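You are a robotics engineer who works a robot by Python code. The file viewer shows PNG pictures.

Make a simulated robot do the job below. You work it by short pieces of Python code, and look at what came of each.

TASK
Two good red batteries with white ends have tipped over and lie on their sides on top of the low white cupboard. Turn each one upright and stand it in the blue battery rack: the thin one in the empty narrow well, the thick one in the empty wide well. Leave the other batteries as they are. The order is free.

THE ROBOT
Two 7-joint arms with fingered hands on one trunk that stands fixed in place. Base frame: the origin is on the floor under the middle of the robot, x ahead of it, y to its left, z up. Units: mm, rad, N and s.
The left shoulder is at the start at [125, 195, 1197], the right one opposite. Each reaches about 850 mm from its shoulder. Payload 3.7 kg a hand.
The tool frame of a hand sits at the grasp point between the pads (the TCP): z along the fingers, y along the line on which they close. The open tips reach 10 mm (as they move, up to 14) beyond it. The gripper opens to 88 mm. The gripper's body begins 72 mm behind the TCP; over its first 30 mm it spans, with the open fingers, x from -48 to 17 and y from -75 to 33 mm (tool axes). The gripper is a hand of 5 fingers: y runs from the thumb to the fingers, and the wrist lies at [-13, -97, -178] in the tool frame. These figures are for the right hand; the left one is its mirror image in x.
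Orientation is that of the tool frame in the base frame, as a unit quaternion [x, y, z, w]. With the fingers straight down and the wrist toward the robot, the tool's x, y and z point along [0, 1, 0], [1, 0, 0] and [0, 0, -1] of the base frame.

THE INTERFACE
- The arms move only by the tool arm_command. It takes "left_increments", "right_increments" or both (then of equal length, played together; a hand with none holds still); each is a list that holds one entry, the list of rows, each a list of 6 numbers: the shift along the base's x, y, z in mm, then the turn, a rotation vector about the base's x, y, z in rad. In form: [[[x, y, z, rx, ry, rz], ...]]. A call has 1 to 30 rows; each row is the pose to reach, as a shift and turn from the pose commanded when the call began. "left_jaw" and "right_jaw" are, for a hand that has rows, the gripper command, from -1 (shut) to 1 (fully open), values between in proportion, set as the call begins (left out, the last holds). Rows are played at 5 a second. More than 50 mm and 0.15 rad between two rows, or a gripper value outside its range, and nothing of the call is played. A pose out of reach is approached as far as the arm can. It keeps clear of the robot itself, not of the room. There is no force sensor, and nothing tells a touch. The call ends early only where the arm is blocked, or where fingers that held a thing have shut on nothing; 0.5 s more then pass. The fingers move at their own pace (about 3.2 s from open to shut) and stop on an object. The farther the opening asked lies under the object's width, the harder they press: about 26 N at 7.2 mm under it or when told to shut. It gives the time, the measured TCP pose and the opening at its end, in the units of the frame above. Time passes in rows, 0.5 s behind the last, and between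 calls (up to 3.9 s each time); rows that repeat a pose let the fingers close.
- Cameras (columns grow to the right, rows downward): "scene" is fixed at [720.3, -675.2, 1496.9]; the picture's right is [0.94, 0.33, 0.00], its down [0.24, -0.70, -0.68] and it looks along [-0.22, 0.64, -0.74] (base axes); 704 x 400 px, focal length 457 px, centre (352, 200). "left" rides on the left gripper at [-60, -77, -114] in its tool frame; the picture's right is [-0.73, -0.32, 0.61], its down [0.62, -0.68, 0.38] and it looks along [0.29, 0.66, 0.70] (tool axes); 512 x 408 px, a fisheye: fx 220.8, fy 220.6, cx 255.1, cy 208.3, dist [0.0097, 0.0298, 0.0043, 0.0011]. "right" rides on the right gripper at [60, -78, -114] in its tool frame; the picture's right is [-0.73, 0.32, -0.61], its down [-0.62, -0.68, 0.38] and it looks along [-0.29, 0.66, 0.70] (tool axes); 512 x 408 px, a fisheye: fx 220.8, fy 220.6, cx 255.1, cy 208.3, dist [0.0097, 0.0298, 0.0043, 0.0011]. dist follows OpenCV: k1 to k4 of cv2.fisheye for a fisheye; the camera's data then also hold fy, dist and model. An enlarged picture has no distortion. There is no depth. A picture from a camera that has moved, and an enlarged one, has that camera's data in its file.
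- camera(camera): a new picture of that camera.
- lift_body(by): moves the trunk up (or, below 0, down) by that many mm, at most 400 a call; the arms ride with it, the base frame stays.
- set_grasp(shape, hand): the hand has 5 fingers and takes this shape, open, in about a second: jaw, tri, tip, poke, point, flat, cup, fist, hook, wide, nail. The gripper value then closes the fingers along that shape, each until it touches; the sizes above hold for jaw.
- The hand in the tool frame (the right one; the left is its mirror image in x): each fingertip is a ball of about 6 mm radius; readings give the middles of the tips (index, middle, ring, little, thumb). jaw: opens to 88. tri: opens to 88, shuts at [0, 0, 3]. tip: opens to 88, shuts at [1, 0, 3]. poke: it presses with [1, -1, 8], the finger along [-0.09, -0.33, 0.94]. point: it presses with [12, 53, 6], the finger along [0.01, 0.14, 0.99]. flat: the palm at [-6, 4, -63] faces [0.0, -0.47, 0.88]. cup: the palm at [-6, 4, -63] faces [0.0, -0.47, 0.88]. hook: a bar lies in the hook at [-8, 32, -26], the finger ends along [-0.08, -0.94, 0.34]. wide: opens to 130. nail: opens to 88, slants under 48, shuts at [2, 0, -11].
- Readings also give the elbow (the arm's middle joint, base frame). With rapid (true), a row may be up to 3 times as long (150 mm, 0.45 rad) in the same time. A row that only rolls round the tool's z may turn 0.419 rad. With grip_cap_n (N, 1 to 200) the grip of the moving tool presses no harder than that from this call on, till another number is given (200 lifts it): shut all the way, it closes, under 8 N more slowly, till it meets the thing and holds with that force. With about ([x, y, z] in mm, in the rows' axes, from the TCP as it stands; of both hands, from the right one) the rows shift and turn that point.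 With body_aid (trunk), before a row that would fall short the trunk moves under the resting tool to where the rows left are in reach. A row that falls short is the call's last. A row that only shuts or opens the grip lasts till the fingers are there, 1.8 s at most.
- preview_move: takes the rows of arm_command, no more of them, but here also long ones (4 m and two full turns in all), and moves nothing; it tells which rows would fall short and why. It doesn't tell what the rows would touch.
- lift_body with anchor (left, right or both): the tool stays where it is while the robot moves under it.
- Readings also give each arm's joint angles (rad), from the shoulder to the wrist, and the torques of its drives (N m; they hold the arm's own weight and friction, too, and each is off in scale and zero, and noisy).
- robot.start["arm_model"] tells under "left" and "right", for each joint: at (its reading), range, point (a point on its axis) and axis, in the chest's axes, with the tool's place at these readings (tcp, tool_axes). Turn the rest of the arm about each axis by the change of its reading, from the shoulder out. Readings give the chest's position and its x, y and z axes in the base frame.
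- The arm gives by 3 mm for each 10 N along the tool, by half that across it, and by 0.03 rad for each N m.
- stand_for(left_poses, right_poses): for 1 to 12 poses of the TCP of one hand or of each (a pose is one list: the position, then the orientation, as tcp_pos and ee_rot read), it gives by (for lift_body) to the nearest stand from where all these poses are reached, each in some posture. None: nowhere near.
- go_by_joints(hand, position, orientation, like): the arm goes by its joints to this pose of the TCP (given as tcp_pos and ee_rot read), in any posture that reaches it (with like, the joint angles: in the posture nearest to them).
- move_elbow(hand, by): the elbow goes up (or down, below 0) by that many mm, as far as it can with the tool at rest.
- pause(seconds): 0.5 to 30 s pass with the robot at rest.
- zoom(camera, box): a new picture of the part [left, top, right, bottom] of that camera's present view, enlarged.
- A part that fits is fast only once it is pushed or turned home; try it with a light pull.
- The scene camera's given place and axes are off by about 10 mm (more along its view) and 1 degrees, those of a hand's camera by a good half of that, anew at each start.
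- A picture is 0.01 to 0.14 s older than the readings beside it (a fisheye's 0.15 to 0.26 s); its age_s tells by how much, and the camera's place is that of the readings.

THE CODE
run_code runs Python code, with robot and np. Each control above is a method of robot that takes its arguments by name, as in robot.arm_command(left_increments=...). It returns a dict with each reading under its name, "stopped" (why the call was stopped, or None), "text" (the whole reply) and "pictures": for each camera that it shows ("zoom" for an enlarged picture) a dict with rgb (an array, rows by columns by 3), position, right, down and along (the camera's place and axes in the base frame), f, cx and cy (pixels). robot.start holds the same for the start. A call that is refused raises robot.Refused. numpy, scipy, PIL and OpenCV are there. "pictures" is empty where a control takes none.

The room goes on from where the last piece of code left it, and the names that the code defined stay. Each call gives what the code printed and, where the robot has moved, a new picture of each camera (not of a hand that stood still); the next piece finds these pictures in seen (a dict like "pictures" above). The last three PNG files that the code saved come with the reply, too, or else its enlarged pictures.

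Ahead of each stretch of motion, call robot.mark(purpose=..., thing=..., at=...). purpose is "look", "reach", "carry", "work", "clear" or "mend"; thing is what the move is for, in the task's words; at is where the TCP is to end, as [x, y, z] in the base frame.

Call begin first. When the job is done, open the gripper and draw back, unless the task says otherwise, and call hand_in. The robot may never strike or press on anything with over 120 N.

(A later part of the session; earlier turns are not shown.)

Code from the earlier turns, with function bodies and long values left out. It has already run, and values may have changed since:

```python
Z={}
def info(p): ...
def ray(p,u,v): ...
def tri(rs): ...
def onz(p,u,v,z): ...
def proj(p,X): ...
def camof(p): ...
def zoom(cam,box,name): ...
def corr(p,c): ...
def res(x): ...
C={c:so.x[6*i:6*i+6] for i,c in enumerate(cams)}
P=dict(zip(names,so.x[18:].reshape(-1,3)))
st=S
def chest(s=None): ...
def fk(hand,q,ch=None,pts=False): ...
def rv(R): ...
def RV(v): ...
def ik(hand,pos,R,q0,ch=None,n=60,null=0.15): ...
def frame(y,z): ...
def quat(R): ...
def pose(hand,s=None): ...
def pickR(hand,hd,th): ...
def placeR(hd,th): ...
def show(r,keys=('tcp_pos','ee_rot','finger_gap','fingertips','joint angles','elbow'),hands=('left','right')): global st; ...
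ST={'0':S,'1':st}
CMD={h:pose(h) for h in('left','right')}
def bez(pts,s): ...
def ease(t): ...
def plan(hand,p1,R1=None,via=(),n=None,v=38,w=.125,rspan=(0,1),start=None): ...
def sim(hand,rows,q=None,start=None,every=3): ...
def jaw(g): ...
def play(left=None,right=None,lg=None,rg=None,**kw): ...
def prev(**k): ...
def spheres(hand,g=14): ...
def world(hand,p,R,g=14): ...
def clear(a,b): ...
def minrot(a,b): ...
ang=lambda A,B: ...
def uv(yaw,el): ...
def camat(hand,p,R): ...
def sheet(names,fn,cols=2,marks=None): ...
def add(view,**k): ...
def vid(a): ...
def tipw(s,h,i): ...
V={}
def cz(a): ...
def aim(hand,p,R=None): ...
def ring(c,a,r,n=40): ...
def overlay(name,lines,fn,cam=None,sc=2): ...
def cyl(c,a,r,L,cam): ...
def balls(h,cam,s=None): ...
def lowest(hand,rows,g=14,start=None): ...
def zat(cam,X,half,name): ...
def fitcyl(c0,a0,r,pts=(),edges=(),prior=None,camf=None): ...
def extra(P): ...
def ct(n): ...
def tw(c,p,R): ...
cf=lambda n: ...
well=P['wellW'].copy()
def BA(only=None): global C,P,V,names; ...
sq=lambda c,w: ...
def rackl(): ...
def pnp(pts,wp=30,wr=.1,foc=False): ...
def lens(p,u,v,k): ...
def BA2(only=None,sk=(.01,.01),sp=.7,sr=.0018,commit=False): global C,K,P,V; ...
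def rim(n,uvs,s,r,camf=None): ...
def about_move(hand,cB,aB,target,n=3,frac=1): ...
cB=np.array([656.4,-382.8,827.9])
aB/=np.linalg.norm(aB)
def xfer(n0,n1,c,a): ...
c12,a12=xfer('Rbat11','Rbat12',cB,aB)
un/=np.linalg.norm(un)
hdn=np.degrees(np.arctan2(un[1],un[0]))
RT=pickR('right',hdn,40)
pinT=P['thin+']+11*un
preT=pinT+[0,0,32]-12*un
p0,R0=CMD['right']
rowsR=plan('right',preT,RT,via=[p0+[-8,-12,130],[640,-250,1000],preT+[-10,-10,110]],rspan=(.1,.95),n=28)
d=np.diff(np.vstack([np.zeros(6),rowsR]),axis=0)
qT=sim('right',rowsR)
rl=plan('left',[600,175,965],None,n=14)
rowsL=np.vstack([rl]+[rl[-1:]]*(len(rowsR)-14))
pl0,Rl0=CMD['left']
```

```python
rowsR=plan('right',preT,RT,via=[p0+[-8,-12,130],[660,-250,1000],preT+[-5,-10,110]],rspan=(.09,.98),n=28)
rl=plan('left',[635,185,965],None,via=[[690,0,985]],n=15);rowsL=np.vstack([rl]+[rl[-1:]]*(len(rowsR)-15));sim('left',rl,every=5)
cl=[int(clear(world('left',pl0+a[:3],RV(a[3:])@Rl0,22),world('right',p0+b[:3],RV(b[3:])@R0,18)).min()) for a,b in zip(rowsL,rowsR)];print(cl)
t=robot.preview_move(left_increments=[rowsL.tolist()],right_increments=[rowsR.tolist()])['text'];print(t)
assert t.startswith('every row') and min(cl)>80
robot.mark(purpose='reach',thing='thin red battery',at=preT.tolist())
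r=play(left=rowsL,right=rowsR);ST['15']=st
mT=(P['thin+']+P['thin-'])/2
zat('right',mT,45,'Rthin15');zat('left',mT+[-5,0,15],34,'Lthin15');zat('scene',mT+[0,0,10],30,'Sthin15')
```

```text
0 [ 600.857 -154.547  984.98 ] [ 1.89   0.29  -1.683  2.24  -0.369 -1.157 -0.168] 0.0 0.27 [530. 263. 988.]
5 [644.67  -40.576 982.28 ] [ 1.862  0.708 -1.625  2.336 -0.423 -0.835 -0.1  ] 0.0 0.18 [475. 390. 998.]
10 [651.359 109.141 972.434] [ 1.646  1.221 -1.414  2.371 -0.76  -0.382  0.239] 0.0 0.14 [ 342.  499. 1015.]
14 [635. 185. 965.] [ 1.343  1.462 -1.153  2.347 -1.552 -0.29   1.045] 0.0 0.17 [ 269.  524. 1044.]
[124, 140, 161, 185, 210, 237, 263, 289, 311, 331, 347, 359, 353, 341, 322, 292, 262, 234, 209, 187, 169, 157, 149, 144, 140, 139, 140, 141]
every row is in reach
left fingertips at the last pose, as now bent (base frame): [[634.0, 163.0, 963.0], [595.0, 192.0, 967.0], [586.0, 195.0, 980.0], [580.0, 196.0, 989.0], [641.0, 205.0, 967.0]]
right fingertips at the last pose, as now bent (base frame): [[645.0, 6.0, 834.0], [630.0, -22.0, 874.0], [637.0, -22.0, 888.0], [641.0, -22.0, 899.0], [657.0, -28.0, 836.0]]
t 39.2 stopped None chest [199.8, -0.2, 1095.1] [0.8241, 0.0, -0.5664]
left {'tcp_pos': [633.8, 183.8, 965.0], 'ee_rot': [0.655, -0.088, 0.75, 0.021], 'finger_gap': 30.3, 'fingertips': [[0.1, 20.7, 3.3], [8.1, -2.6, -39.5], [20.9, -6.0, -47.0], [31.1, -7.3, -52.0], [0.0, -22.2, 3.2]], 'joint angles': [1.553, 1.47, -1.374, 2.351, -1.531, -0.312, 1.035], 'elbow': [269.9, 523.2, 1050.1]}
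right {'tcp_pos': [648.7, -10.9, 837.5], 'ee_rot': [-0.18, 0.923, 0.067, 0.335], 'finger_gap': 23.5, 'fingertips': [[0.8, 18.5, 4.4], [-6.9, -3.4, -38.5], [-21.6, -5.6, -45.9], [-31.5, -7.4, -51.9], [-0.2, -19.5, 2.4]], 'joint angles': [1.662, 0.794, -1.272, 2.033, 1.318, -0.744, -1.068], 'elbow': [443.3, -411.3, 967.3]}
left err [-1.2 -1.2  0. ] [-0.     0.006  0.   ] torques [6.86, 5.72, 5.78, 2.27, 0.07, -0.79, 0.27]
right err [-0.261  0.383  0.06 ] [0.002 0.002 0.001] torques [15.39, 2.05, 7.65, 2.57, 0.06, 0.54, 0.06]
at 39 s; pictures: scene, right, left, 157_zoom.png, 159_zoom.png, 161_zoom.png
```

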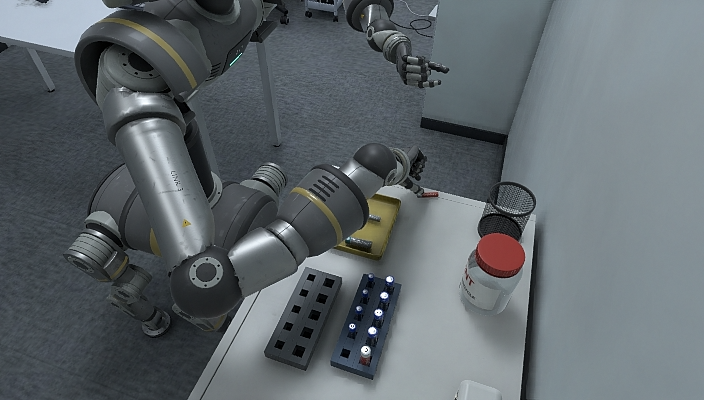

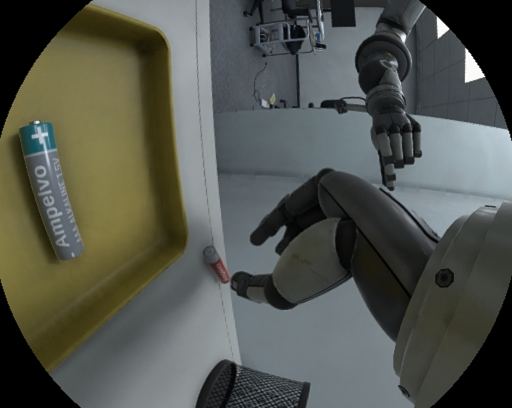

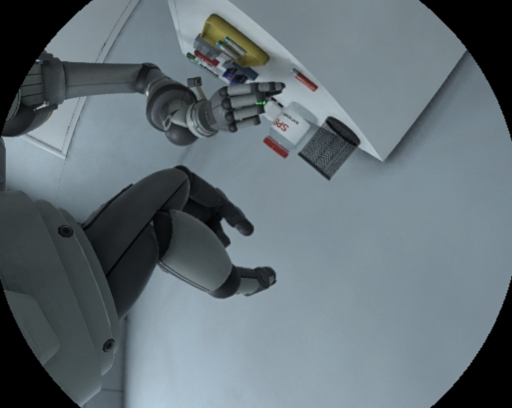

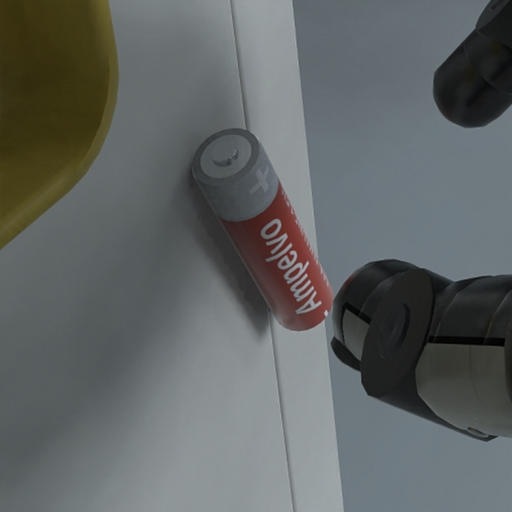

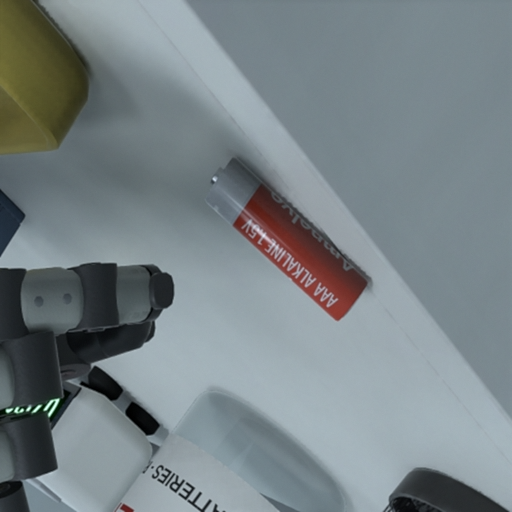

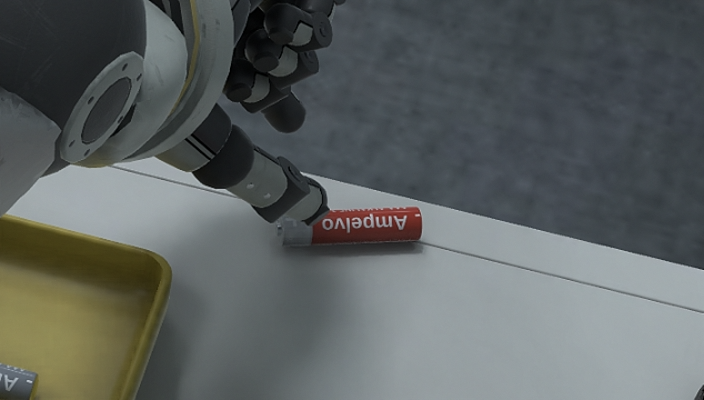

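```python
V[vid('Rthin15')]=pnp([('Rthin15','thin+',224,153),('Rthin15','no',271,229)],wp=2,wr=.004)
V[vid('Lthin15')]=pnp([('Lthin15','thin+',213,181),('Lthin15','thin-',355,301)],wp=2,wr=.004)
print(proj(cz('Sthin15'),[P['thin+'],P['thin-'],P['no']]))
print(tri([ray(cz('Rthin15'),467,94),ray(cz('Lthin15'),150,292),ray(cz('Sthin15'),286,114)]),tipw(st,'right',0),tipw(st,'right',4))
def toolfrom(n):
    A,B=ct(n),cz(n);M=lambda p:np.stack([p['right'],p['down'],p['along']],1);T=M(B)@M(A).T
    return B['position']-T@A['position'],T
pv,Rv=toolfrom('Rthin15');print(pv,pv+Rv@st['right_fingertips'][0],rv(Rv@pose('right')[1].T))
cT,aT=fitcyl(P['thin-'],-un,5.25,pts=[('Rthin15',224,153,44.5),('Lthin15',213,181,44.5),('Lthin15',355,301,0),('thin',203,205,44.5)],edges=[('Rthin15',222,223),('Rthin15',275,316),('Rthin15',282,185),('Rthin15',331,290),('thin',273,169),('thin',273,236),('thin',480,160),('thin',480,228),('Rthin7',251,146),('Rthin7',304,131),('Rthin7',283,290),('Rthin7',339,272)])
print(cT,aT,cT+44.5*aT)
for n in('Rthin15','Lthin15','Sthin15'):overlay(n,cyl(cT,aT,5.25,43.3,cz(n))+balls('right',cz(n)),n+'.png')
```

```text
pnp res [ 1.5  0.  -1.6  0. ]
x [ 1.257  0.395  1.841 -0.     0.     0.002  0.   ] world shift [1.095 1.895 0.58 ]
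pnp res [ 2.5 -1.9 -2.5  1.9]
x [ 1.727 -0.226  1.004  0.001 -0.004  0.01   0.   ] world shift [ 1.747 -0.421 -0.902]
[[279.882 228.936]
 [419.217 224.143]
 [328.237 225.029]]
(array([644.748,   7.266, 836.143]), [0.4, 0.6, 0.9]) [643.773   7.081 833.669] [657.614 -28.32  835.728]
[650.542  -7.891 838.044] [645.663  10.108 834.235] [ 0.001  0.001 -0.003]
res [-0.13  0.09 -0.01 -0.05 -0.15  0.44  0.03  0.06 -0.16 -0.05  0.16  0.16 -0.17 -0.18 -0.02 -0.17 -0.08 -0.1   0.16 -0.16 -0.34 -0.02  0.01  0.09]
[690.296   6.03  804.849] [-0.918 -0.395  0.022] [649.431 -11.557 805.829]
at 39 s; pictures: Rthin15.png, Lthin15.png, Sthin15.png
```

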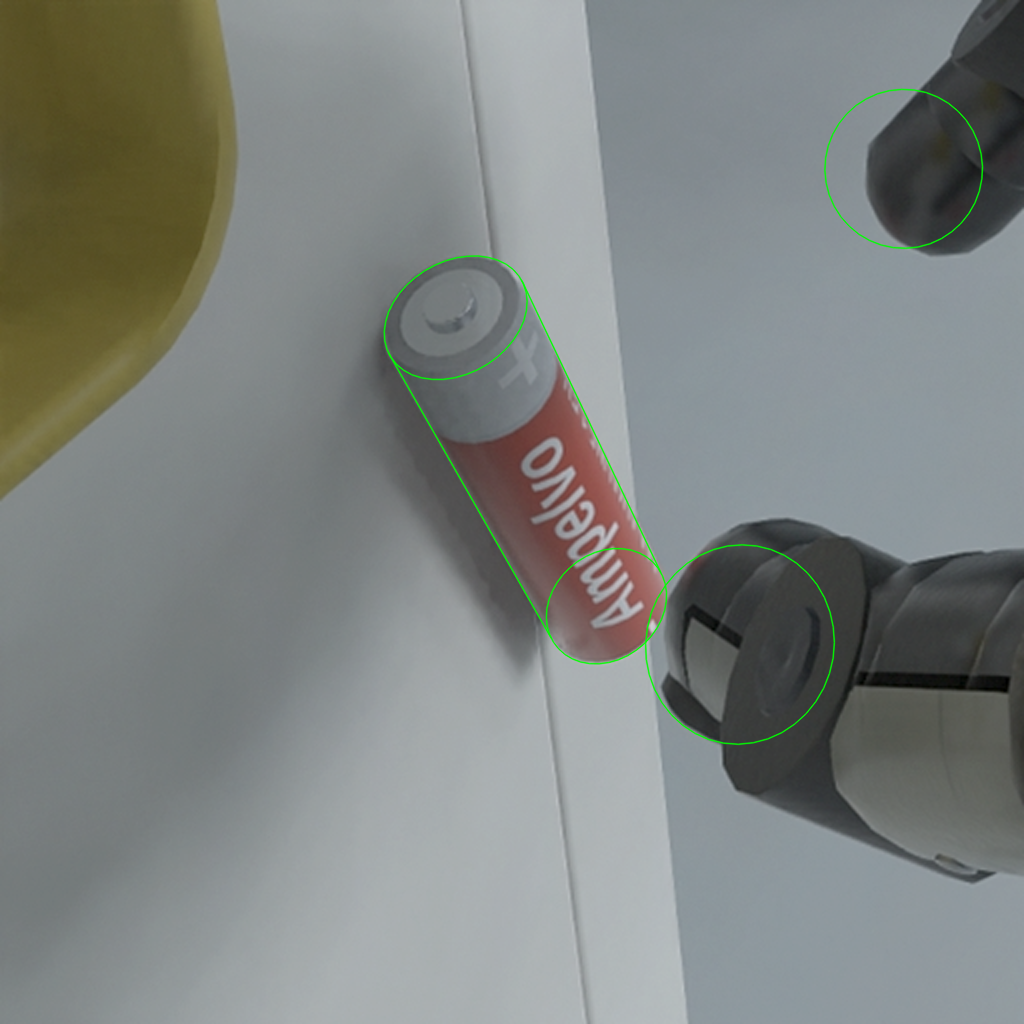

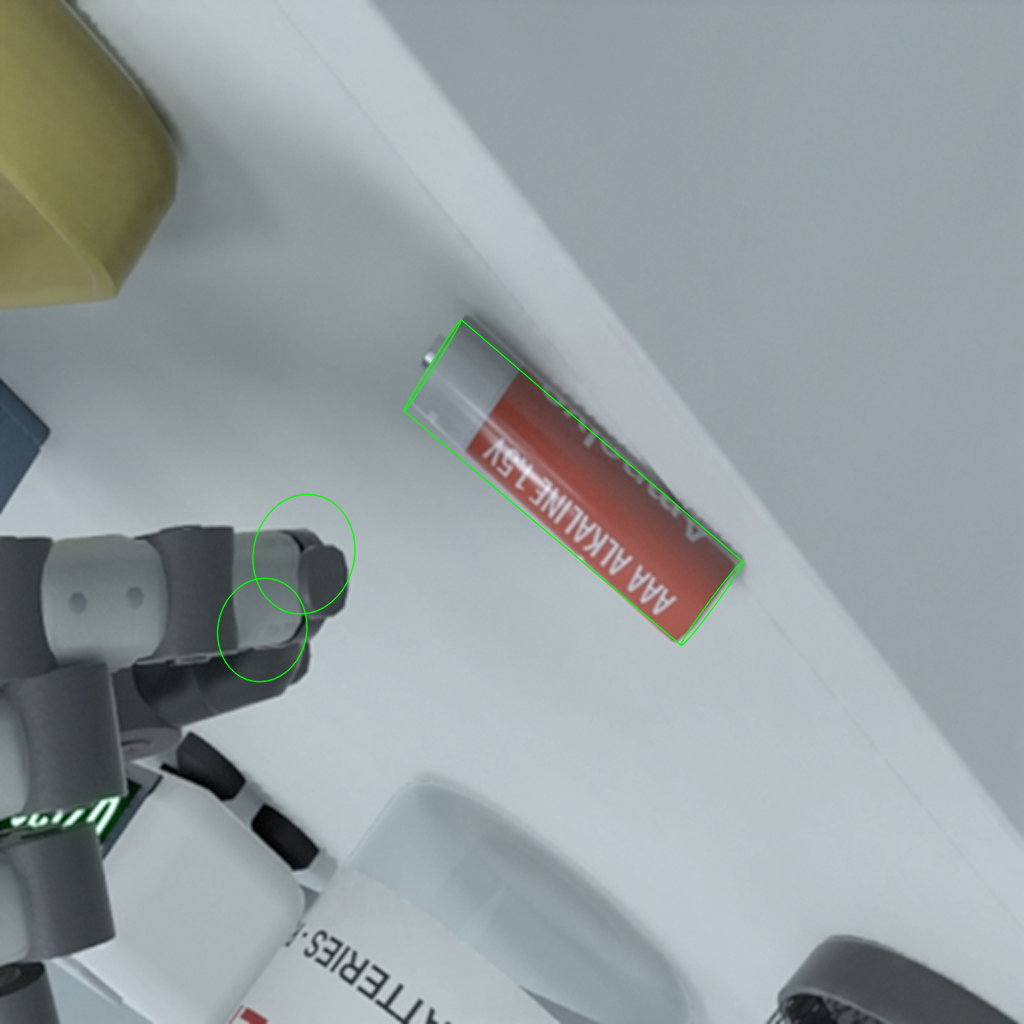

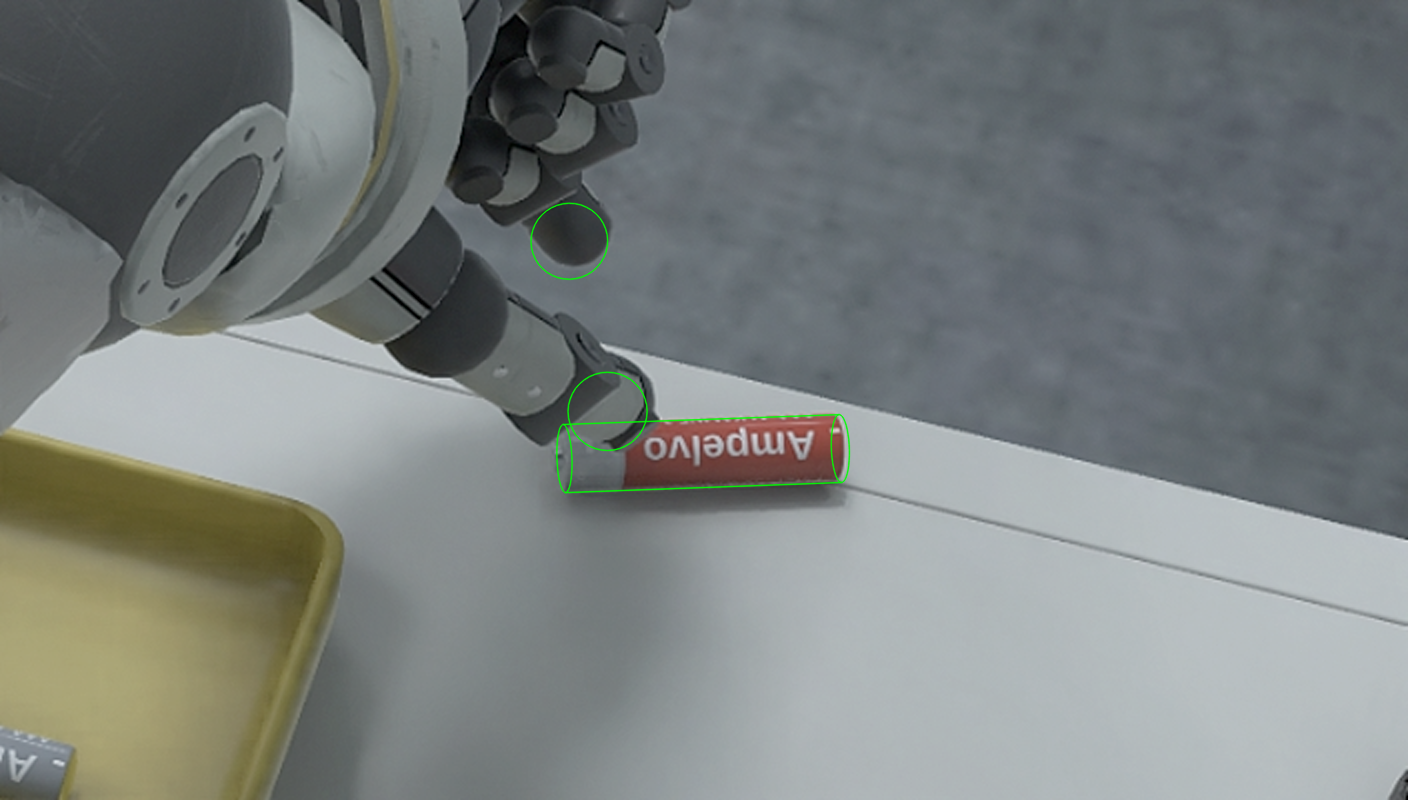

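```python
p0,R0=CMD['right']
robot.mark(purpose='reach',thing='thin red battery',at=(p0+[7.9,3.2,-29.5]).tolist())
r=play(right=plan('right',p0+[7.9,3.2,-29],n=5),rg=20);ST['16']=st
zoom('right',[205,215,295,305],'Rthin16');zat('left',mT+[-5,0,15],34,'Lthin16');zat('scene',mT+[0,0,10],30,'Sthin16')
sheet(['Rthin16','Lthin16'],'a.png');sheet(['Sthin16'],'b.png',1)
```

```text
t 40.5 stopped None chest [199.6, -0.2, 1095.2] [0.8242, 0.0, -0.5662]
right {'tcp_pos': [655.9, -7.2, 809.1], 'ee_rot': [-0.18, 0.923, 0.067, 0.334], 'finger_gap': 19.9, 'fingertips': [[-0.2, 16.5, 3.9], [-8.1, -2.7, -39.3], [-21.6, -5.6, -45.9], [-31.5, -7.4, -51.9], [-0.3, -16.0, 1.7]], 'joint angles': [1.618, 0.764, -1.292, 1.965, 1.307, -0.702, -1.124], 'elbow': [441.0, -405.3, 950.4]}
right err [-0.961  0.883  0.66 ] [0.002 0.004 0.001] torques [14.72, 2.34, 7.39, 2.58, 0.24, 0.44, -0.04]
at 40 s; pictures: scene, right, a.png, b.png
```

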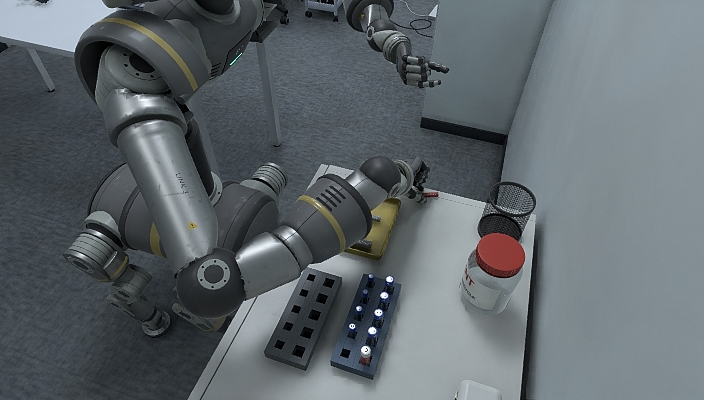

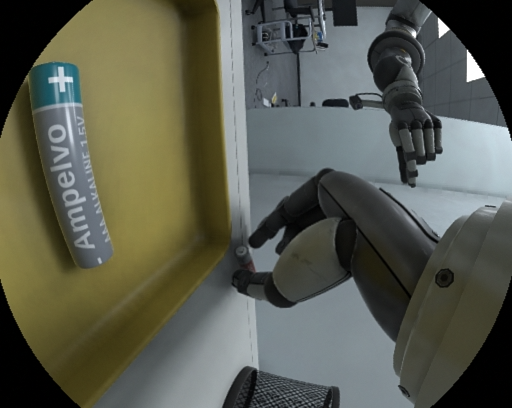

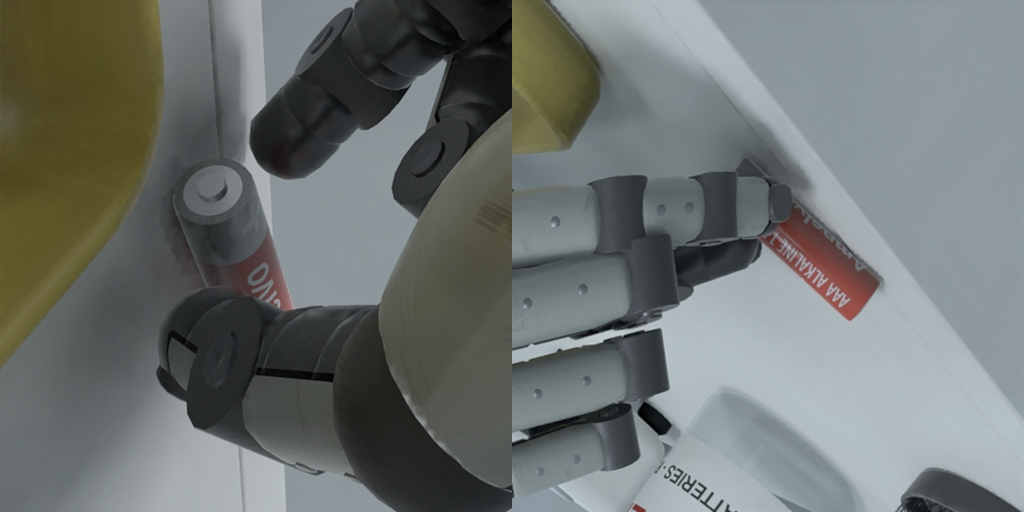

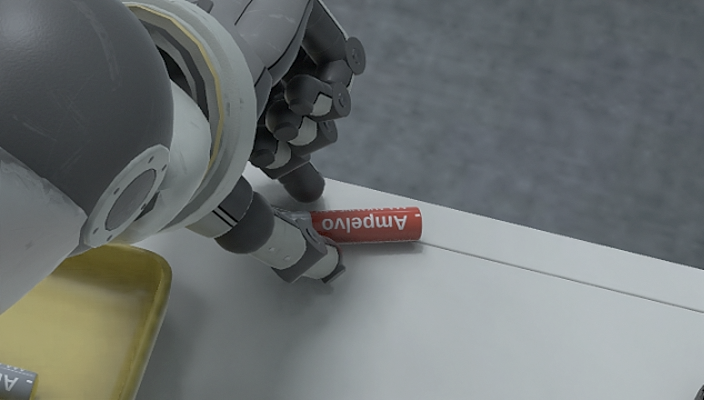

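```python
P['nubT']=cT+44.5*aT
V[vid('Rthin16')]=pnp([('Rthin16','thin+',209,184),('Rthin16','no',261,274)],wp=2,wr=.004)
V[vid('Lthin16')]=pnp([('Lthin16','thin+',212.5,181),('Lthin16','thin-',354.5,301)],wp=2,wr=.004)
for rs in([0,1,2],[0,1],[0,2],[1,2]):
    R3=[ray(cz('Rthin16'),285,143),ray(cz('Lthin16'),257,205),ray(cz('Sthin16'),306,184)];print(tri([R3[i] for i in rs]))
print(tri([ray(cz('Rthin16'),203,336),ray(cz('Sthin16'),323,263)]))
pv,Rv=toolfrom('Rthin16');print(pv,pv+Rv@[.4,16,3.2],pv+Rv@[0,-16.5,2.2],tipw(st,'right',0),tipw(st,'right',4))
```

```text
pnp res [ 3.4  0.2 -3.5 -0.2]
x [ 1.99   0.359  4.848  0.    -0.001  0.005  0.   ] world shift [2.211 4.759 0.231]
pnp res [ 2.5 -1.9 -2.4  1.9]
x [ 1.895 -0.273  0.909  0.002 -0.004  0.01   0.   ] world shift [ 1.802 -0.325 -1.067]
(array([654.101,   7.946, 807.979]), [0.4, 0.5, 0.7])
(array([654.548,   7.875, 807.832]), [0.2, 0.2])
(array([653.69 ,   7.335, 808.276]), [0.5, 0.5])
(array([653.897,   8.353, 808.083]), [0.5, 0.5])
(array([665.345, -20.584, 806.591]), [0.8, 0.8])
[660.376  -2.593 809.257] [656.012  12.917 806.655] [667.827 -17.367 807.445] [652.133   9.092 806.29 ] [663.151 -21.519 807.931]
at 40 s; pictures: none, as the robot has not moved
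```

```python
r=play(right=[[0,0,-.9,0,0,0]]+[[0,0,-1.1,0,0,0]]*3,rg=0,grip_cap_n=8);ST['17']=st
zoom('right',[205,215,295,305],'Rthin17');zat('left',mT+[-5,0,15],34,'Lthin17');zat('scene',mT+[0,0,10],30,'Sthin17')
sheet(['Rthin17','Lthin17'],'a.png');sheet(['Sthin17'],'b.png',1)
```

```text
t 42.4 stopped None chest [199.3, -0.0, 1095.3] [0.8244, -0.0001, -0.566]
right {'tcp_pos': [657.4, -7.3, 809.5], 'ee_rot': [-0.178, 0.922, 0.07, 0.338], 'finger_gap': 4.1, 'fingertips': [[1.6, 8.4, 4.3], [-6.7, -3.6, -47.3], [-21.0, -7.0, -52.1], [-29.6, -5.7, -56.9], [-0.3, -10.7, 1.8]], 'joint angles': [1.618, 0.764, -1.288, 1.963, 1.309, -0.696, -1.129], 'elbow': [443.3, -403.5, 954.4]}
right err [0.539 0.783 2.16 ] [ 0.01  -0.003 -0.001] torques [12.55, 3.84, 4.79, 1.82, 0.07, -0.61, 0.06]
at 42 s; pictures: scene, right, a.png, b.png
```

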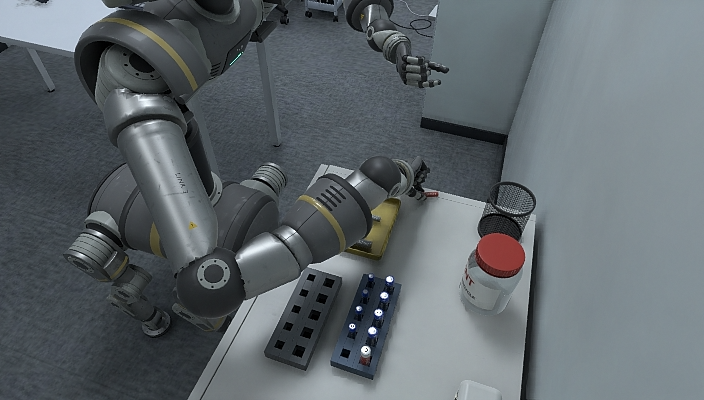

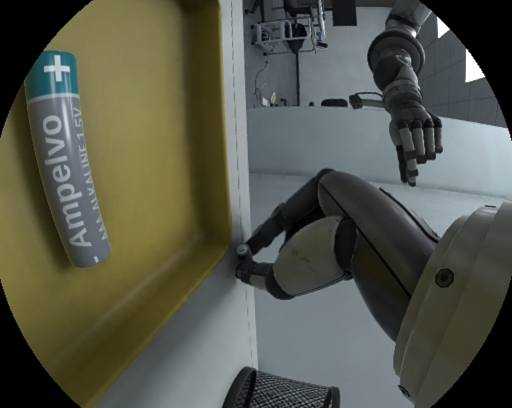

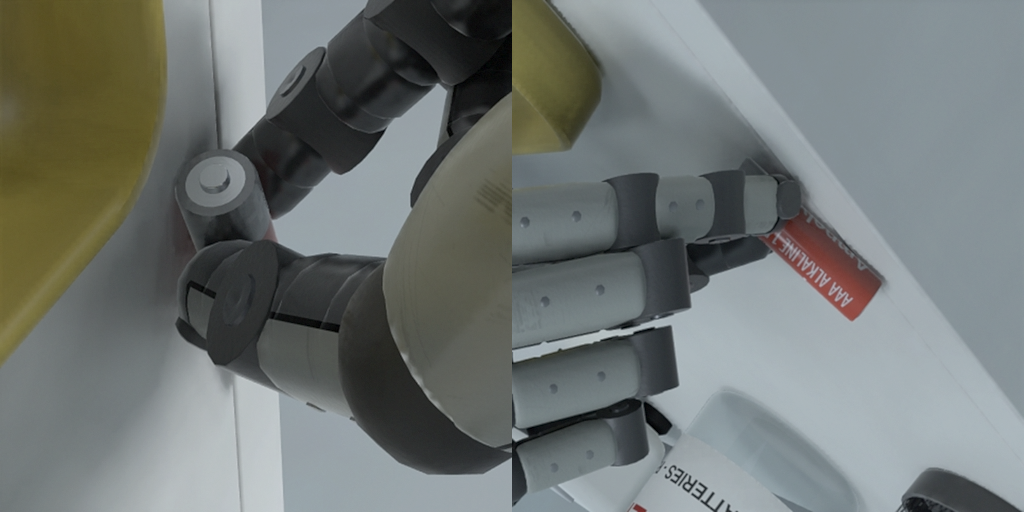

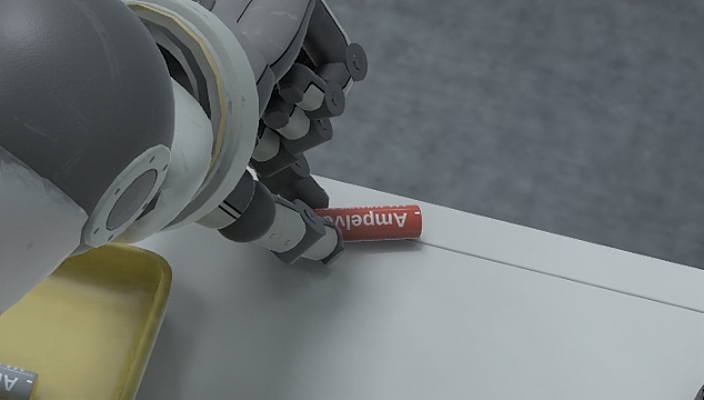

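```python
robot.mark(purpose='carry',thing='thin red battery',at=[624,-385,840])
r=play(right=[[0,0,4,0,0,0],[0,0,11,0,0,0],[0,-1,19,0,0,0],[0,-3,28,0,0,0]]);ST['18']=st
zoom('right',[205,215,295,305],'Rthin18');zat('left',mT+[-5,0,15],34,'Lthin18');zat('scene',mT+[0,0,10],30,'Sthin18')
sheet(['Rthin18','Lthin18'],'a.png');sheet(['Sthin18'],'b.png',1)
```

```text
t 43.7 stopped None chest [199.8, -0.2, 1095.1] [0.8241, 0.0, -0.5665]
right {'tcp_pos': [657.4, -12.2, 834.8], 'ee_rot': [-0.179, 0.922, 0.067, 0.336], 'finger_gap': 5.5, 'fingertips': [[0.8, 7.6, 3.5], [-6.4, -2.7, -46.9], [-20.9, -5.2, -52.0], [-29.6, -5.7, -56.9], [0.8, -11.0, 2.8]], 'joint angles': [1.655, 0.78, -1.262, 1.995, 1.34, -0.745, -1.105], 'elbow': [444.4, -407.2, 961.1]}
right err [ 0.539 -1.117 -0.54 ] [ 0.004 -0.    -0.001] torques [15.74, 2.04, 7.62, 2.54, 0.18, 0.56, -0.03]
at 44 s; pictures: scene, right, a.png, b.png
```

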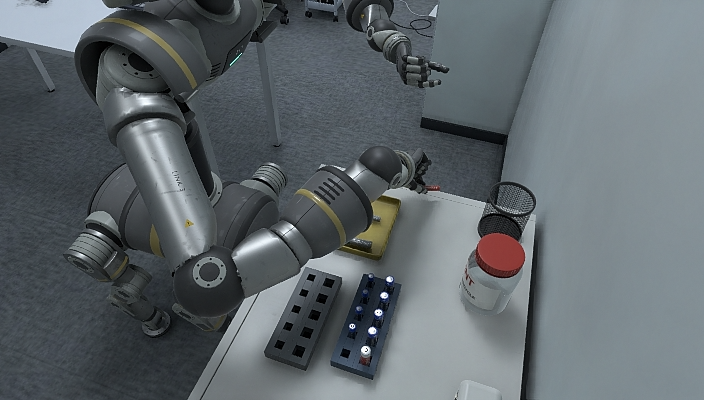

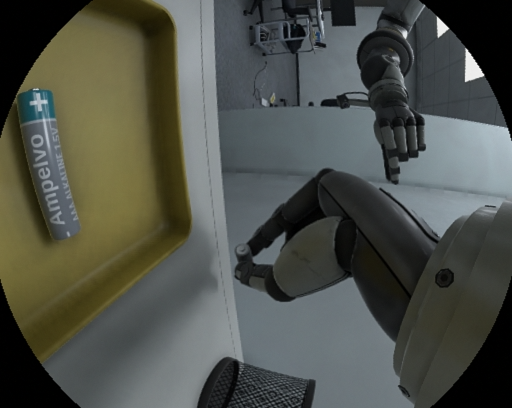

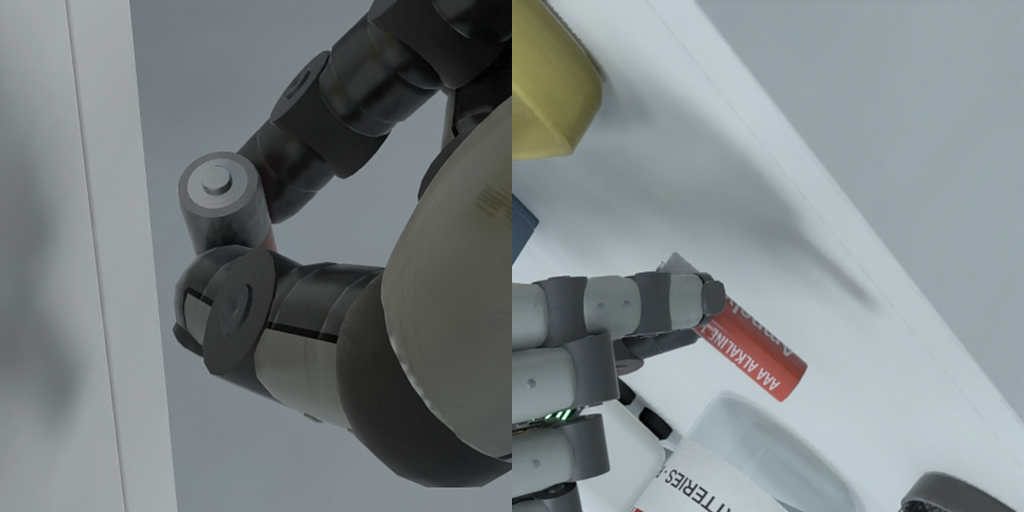

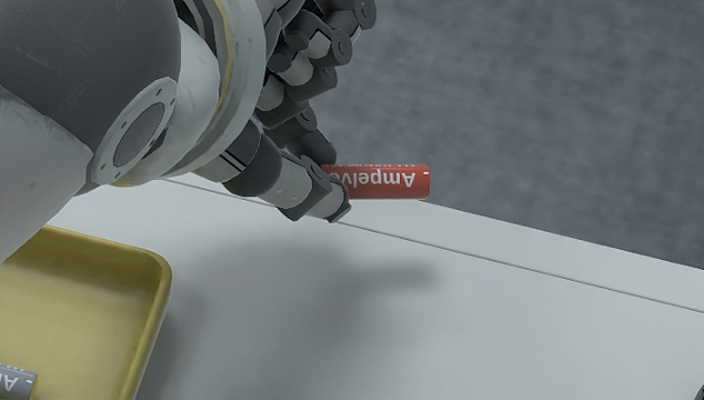

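```python
zat('left',mT+[0,-3,26],20,'Lthin18b');zat('scene',mT+[0,-3,26],15,'Sthin18b');zoom('right',[222,235,267,280],'Rthin18b')
zoom('left',[185,5,395,190],'Lall18')
sheet(['Rthin18b','Lthin18b'],'a.png');sheet(['Sthin18b'],'b.png',1)
for n in('Lthin15','Lthin16','Lthin17','Lthin18','Lthin18b'):print(n,Z[n]['position'],Z[n]['along'],Z[n]['right'])
overlay('Lall18',rackl()[:1]+[np.array([P['tc1'],P['tc2']]),np.array([P['b3'],P['b4']])],'c.png')
```

```text
Lthin15 [542.  283.  900.3] [ 0.545 -0.78   0.306] [ 0.745  0.283 -0.604]
Lthin16 [542.  282.9 900.4] [ 0.545 -0.78   0.306] [ 0.745  0.283 -0.604]
Lthin17 [541.7 283.  900.3] [ 0.545 -0.78   0.307] [ 0.745  0.283 -0.604]
Lthin18 [542.1 283.  900.4] [ 0.545 -0.78   0.306] [ 0.745  0.283 -0.604]
Lthin18b [542.1 283.  900.4] [ 0.545 -0.78   0.306] [ 0.745  0.283 -0.604]
at 44 s; pictures: a.png, b.png, c.png
```

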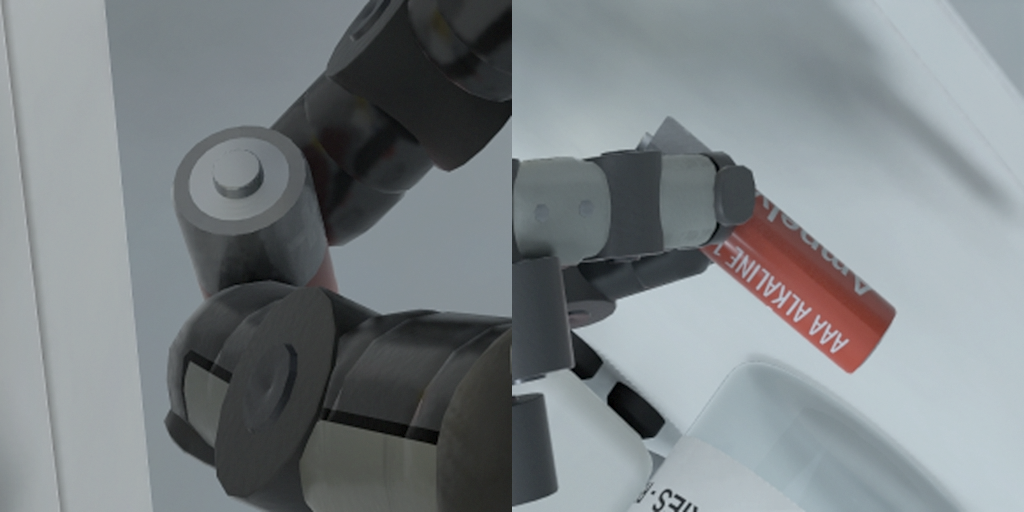

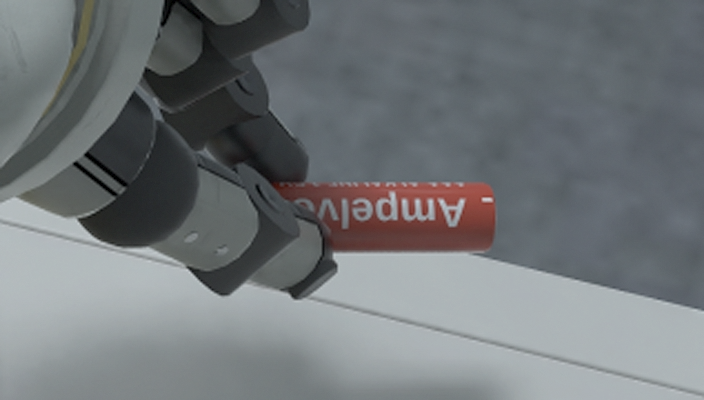

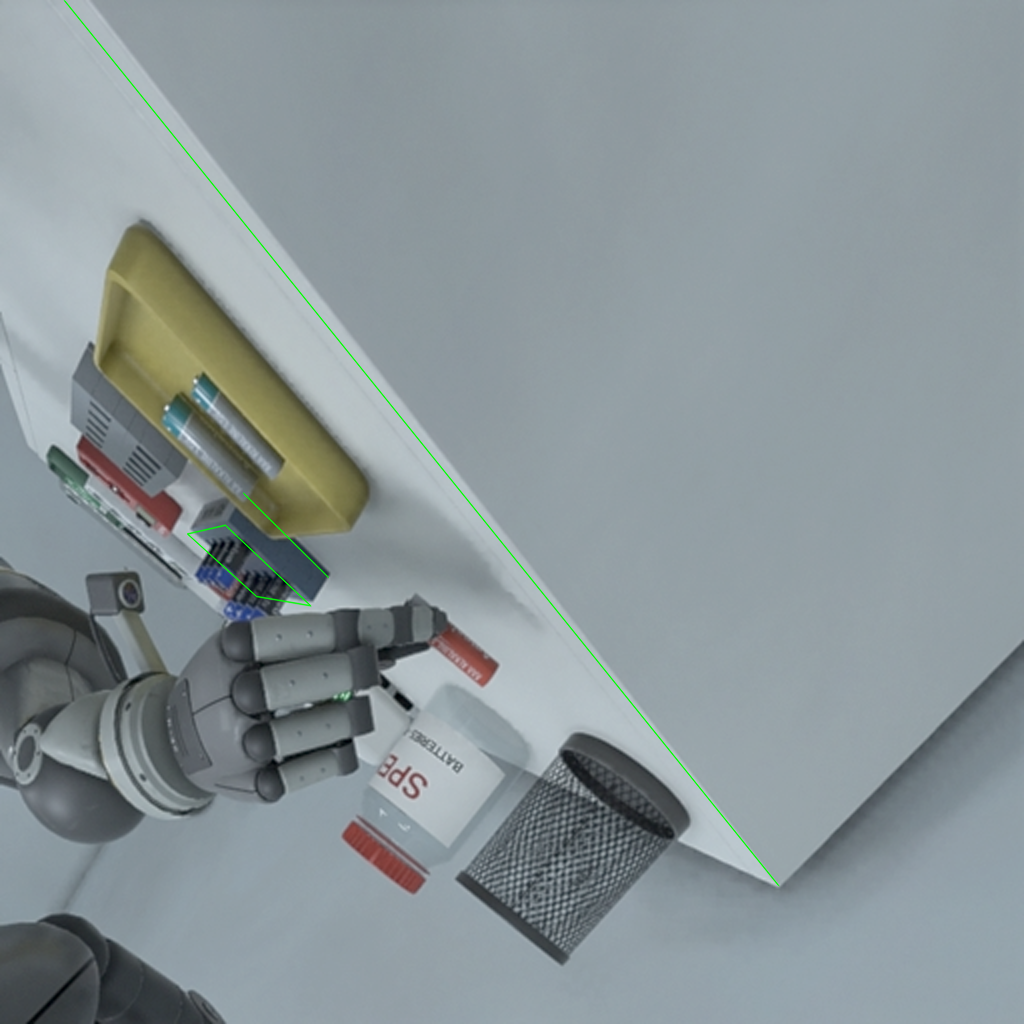

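```python
def cl_(n):
    return corr(dict(Z[n],**{k:Z['Lthin15'][k] for k in('position','right','down','along')}),C['left']+VL)
VL=pnp([('Lthin15','thin+',213,181),('Lthin15','thin-',355,301)],wp=1,wr=.002)
cf=lambda n:cl_(n) if Z[n].get('cam')=='left' else cz(n)
c0_,a0_=fitcyl(cT,aT,5.25,pts=[('Lthin15',213,181,44.5),('Lthin15',355,301,0)],edges=[('thin',273,169),('thin',273,236),('thin',480,160),('thin',480,228),('Lthin15',233,225.5),('Lthin15',337,319.5),('Lthin15',236,159),('Lthin15',367,280)],camf=cf)
print('lying',c0_,a0_)
c1_,a1_=fitcyl(cT+[0,0,26],aT,5.25,pts=[('Lthin18b',132,139,44.5),('Lthin18b',362,341,0)],edges=[('Sthin18b',280,182.5),('Sthin18b',480,183),('Sthin18b',345,251),('Sthin18b',470,251),('Lthin18b',158,118),('Lthin18b',382,307),('Lthin18b',336,372),('Lthin18b',191,252)],camf=cf)
print('held',c1_,a1_,c1_+44.5*a1_)
pr,Rr=pose('right');aTt=Rr.T@a1_;nubt=Rr.T@(c1_+44.5*a1_-pr);print(aTt,nubt)
c2_,a2_=fitcyl(nubt-44.5*aTt,aTt,5.25,pts=[('Rthin18b',237,170,44.5)],edges=[('Rthin18b',175,210),('Rthin18b',204,298),('Rthin18b',313,177),('Rthin18b',337,292)],camf=ct,prior=lambda c,a:10*(a-aTt))
print('right cam',c2_,a2_,c2_+44.5*a2_,c2_+33*a2_)
o,d=ray(ct('Rthin18b'),237,170)
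for dist in range(130,146,3):
    X=o+d*dist;m=np.array([.6,-1,2.8]);s=(m-X)@aTt;print(dist,X,s,X+s*aTt-m)
```

```text
pnp res [ 3.2 -2.3 -3.   2.4]
x [ 1.492  0.269  0.294  0.    -0.     0.004  0.   ] world shift [ 1.375  0.343 -0.613]
res [-0.6  -0.3   0.28  0.09  0.13 -0.26 -0.08 -0.1   0.02 -0.01 -0.53 -0.09  0.29 -0.35]
lying [690.31    6.27  804.838] [-0.919 -0.394  0.015]
res [ 0.64  0.14  0.37  0.08  0.14 -0.39 -0.05 -0.08 -0.09 -0.11 -0.56 -0.16 -0.13  0.14]
held [689.067   2.269 826.751] [-0.936 -0.351  0.024] [647.406 -13.333 827.825]
[ 0.749  0.026 -0.662] [11.91   2.677 -0.895]
res [ 0.03  0.03 -0.    0.04 -0.07  0.1  -0.08 -0.02  0.01 -0.03]
right cam [-21.812  -2.993  25.847] [ 0.747  0.027 -0.665] [11.415 -1.771 -3.728] [ 2.828 -2.087  3.915]
130 [ 16.881  -9.537 -15.618] -24.161129911182442 [-1.819 -9.176 -2.426]
133 [ 15.808  -8.011 -13.268] -21.842929147291592 [-1.155 -7.588 -1.61 ]
136 [ 14.736  -6.485 -10.918] -19.52472838340074 [-0.491 -6.001 -0.795]
139 [13.664 -4.959 -8.569] -17.206527619509888 [ 0.173 -4.413  0.02 ]
142 [12.591 -3.432 -6.219] -14.888326855619034 [ 0.838 -2.826  0.835]
145 [11.519 -1.906 -3.869] -12.57012609172818 [ 1.502 -1.238  1.651]
at 44 s; pictures: none, as the robot has not moved
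```

```python
a_=a1_-[0,0,.012];a_/=np.linalg.norm(a_);aTt=Rr.T@a_;nubt=np.array([11.5,-1.8,-3.7]);cTt=nubt-44.5*aTt
wn=P['wellN'].copy()
Bs=np.array([[P['wellW'][0],P['wellW'][1]+32*i,z,7.5] for i in range(5) for z in(826,836,848)]+[[wn[0],wn[1]+32*i,z,5.7] for i in range(1,5) for z in(826,835,843)])
for hd in(35,45,55):
    R_=minrot(placeR(hd,40)@aTt,[0,0,1])@placeR(hd,40);p_=wn+[0,0,-16.5]-R_@cTt;W=world('right',p_,R_,15)
    D=clear(W,Bs);i=np.argsort(W[:,2]-W[:,3])[:3];print(hd,p_,D.min(),np.unravel_index(D.argmin(),D.shape),W[i].round().tolist())
RN=minrot(placeR(45,40)@aTt,[0,0,1])@placeR(45,40);tN=wn+[0,0,7]-RN@cTt
p0,R0=CMD['right']
rowsR=plan('right',tN,RN,via=[p0+[10,-30,120],[690,-330,980],tN+[0,-15,90]],n=28)
dr=rowsR[-1,3:].copy();w=np.minimum(np.minimum(np.arange(1,29)/3,1),np.clip((26-np.arange(1,29))/4,0,1));rowsR[:,3:]=np.outer(np.cumsum(w)/w.sum(),dr)
d=np.diff(np.vstack([np.zeros(6),rowsR]),axis=0);print(np.linalg.norm(d[:,:3],axis=1).max(),np.linalg.norm(d[:,3:],axis=1).max(),dr)
sim('right',rowsR);lowest('right',rowsR)
print([(p0+r[:3]+RV(r[3:])@R0@cTt).round().tolist() for r in rowsR])
print([int(clear(world('right',p0+r[:3],RV(r[3:])@R0),Bs).min()) for r in rowsR])
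prev(right=np.vstack([rowsR,rowsR[-1]+[0,0,-25,0,0,0]]))
```

```text
35 [ 621.422 -387.766  836.624] 12.64859320978308 (np.int64(5), np.int64(16)) [[584.0, -426.0, 837.0, 11.0], [614.0, -375.0, 835.0, 7.0], [631.0, -399.0, 836.0, 7.0]]
45 [ 622.229 -388.16   836.624] 11.965724188802621 (np.int64(0), np.int64(1)) [[592.0, -433.0, 837.0, 11.0], [613.0, -377.0, 835.0, 7.0], [634.0, -398.0, 836.0, 7.0]]
55 [ 623.092 -388.408  836.624] 8.954569351233015 (np.int64(0), np.int64(1)) [[601.0, -438.0, 837.0, 11.0], [612.0, -379.0, 835.0, 7.0], [636.0, -396.0, 836.0, 7.0]]
28.571713287033866 0.1262040179032753 [ 1.696  1.092 -1.998]
0 [657.474 -13.214 842.379] [ 1.652  0.789 -1.246  2.006  1.336 -0.741 -1.063] 0.0 0.51 [ 442. -411.  965.]
3 [660.634 -31.72  872.493] [ 1.583  0.87  -1.138  2.073  1.271 -0.643 -0.736] 0.0 0.44 [ 419. -432.  963.]
6 [664.764 -77.238 906.687] [ 1.482  1.009 -0.99   2.149  1.193 -0.542 -0.35 ] 0.0 0.36 [ 380. -464.  970.]
9 [ 666.862 -149.312  934.344] [ 1.342  1.212 -0.825  2.195  1.156 -0.412  0.025] 0.0 0.32 [ 324. -499.  996.]
12 [ 663.545 -232.943  948.599] [ 1.12   1.461 -0.655  2.196  1.03  -0.227  0.523] 0.0 0.32 [ 264. -524. 1048.]
15 [ 653.902 -307.614  947.045] [ 1.322  1.678 -0.975  2.178  0.156 -0.125  1.772] 0.0 0.34 [ 222. -529. 1103.]
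18 [ 640.856 -358.723  931.351] [ 1.56   1.76  -1.271  2.18   0.119 -0.216  2.113] 0.0 0.33 [ 193. -527. 1111.]
21 [ 629.514 -383.62   906.5  ] [ 1.617  1.781 -1.376  2.208  0.251 -0.381  2.295] 0.0 0.31 [ 185. -527. 1110.]
24 [ 623.488 -389.766  879.885] [ 1.662  1.762 -1.475  2.213  0.252 -0.471  2.437] 0.0 0.3 [ 188. -528. 1103.]
27 [ 622.229 -388.16   860.124] [ 1.705  1.737 -1.574  2.197  0.13  -0.471  2.529] 0.0 0.32 [ 194. -528. 1095.]
[(5, 663, -25, 833), (5, 663, -29, 841), (5, 663, -35, 850), (5, 663, -44, 860), (5, 663, -56, 870), (5, 663, -70, 881), (5, 663, -88, 891), (5, 662, -109, 901), (5, 662, -132, 910), (5, 661, -157, 917), (5, 659, -184, 923), (5, 657, -210, 928), (5, 654, -237, 931), (5, 651, -262, 932), (5, 647, -285, 932), (5, 643, -307, 930), (5, 638, -325, 927), (5, 634, -340, 923), (5, 629, -353, 917), (5, 625, -362, 910), (5, 622, -369, 903), (5, 619, -374, 895), (5, 617, -376, 887), (11, 595, -434, 877), (11, 592, -434, 868), (11, 592, -434, 860), (11, 591, -433, 854), (11, 591, -432, 849)]
[[690.0, -4.0, 837.0], [691.0, -10.0, 845.0], [692.0, -18.0, 854.0], [693.0, -29.0, 864.0], [694.0, -43.0, 874.0], [695.0, -60.0, 884.0], [696.0, -81.0, 893.0], [696.0, -104.0, 902.0], [695.0, -130.0, 909.0], [694.0, -157.0, 916.0], [692.0, -185.0, 920.0], [689.0, -214.0, 923.0], [685.0, -242.0, 924.0], [681.0, -269.0, 924.0], [675.0, -294.0, 922.0], [669.0, -316.0, 918.0], [663.0, -335.0, 913.0], [656.0, -351.0, 907.0], [650.0, -363.0, 899.0], [644.0, -372.0, 891.0], [638.0, -379.0, 882.0], [633.0, -382.0, 873.0], [630.0, -384.0, 864.0], [627.0, -385.0, 855.0], [625.0, -385.0, 846.0], [625.0, -385.0, 839.0], [624.0, -384.0, 832.0], [624.0, -383.0, 827.0]]
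[110, 113, 119, 122, 122, 123, 122, 118, 116, 107, 94, 83, 77, 77, 77, 77, 74, 71, 66, 62, 55, 47, 39, 32, 26, 21, 17, 14]
every row is in reach
right fingertips at the last pose, as now bent (base frame): [[630.0, -391.0, 833.0], [592.0, -415.0, 860.0], [581.0, -422.0, 853.0], [573.0, -428.0, 849.0], [616.0, -379.0, 834.0]]
at 44 s; pictures: scene
```

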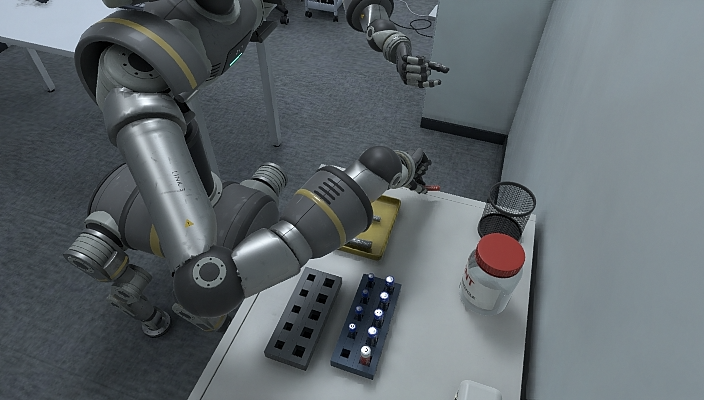

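```python
robot.mark(purpose='carry',thing='thin red battery',at=(tN-[0,0,23.5]).tolist())
r=play(right=rowsR);ST['19']=st
def looks(k):
    zoom('right',[205,215,295,305],'Rb'+k);zoom('right',[95,190,305,380],'Rall'+k)
    zat('left',wn+[0,0,25],18,'Lb'+k);zat('scene',wn+[5,0,20],30,'Sb'+k)
    sheet(['Rb'+k,'Lb'+k],'a.png');overlay('Rall'+k,[],'b.png');overlay('Sb'+k,[],'c.png')
looks('19')
```

```text
t 49.7 stopped None chest [199.6, -0.3, 1095.4] [0.8246, 0.0, -0.5657]
right {'tcp_pos': [623.0, -386.5, 859.4], 'ee_rot': [0.837, 0.354, 0.39, -0.149], 'finger_gap': 5.5, 'fingertips': [[0.8, 7.6, 3.5], [-7.0, -3.2, -45.8], [-20.9, -5.2, -52.0], [-29.6, -5.7, -56.9], [0.8, -11.0, 2.8]], 'joint angles': [1.632, 1.735, -1.508, 2.196, 0.112, -0.466, 2.555], 'elbow': [194.1, -526.6, 1096.1]}
right err [ 0.771  1.66  -0.724] [ 0.001 -0.001  0.002] torques [5.96, 6.79, 7.17, 1.42, -0.27, -0.05, 0.01]
at 50 s; pictures: scene, right, a.png, b.png, c.png
```

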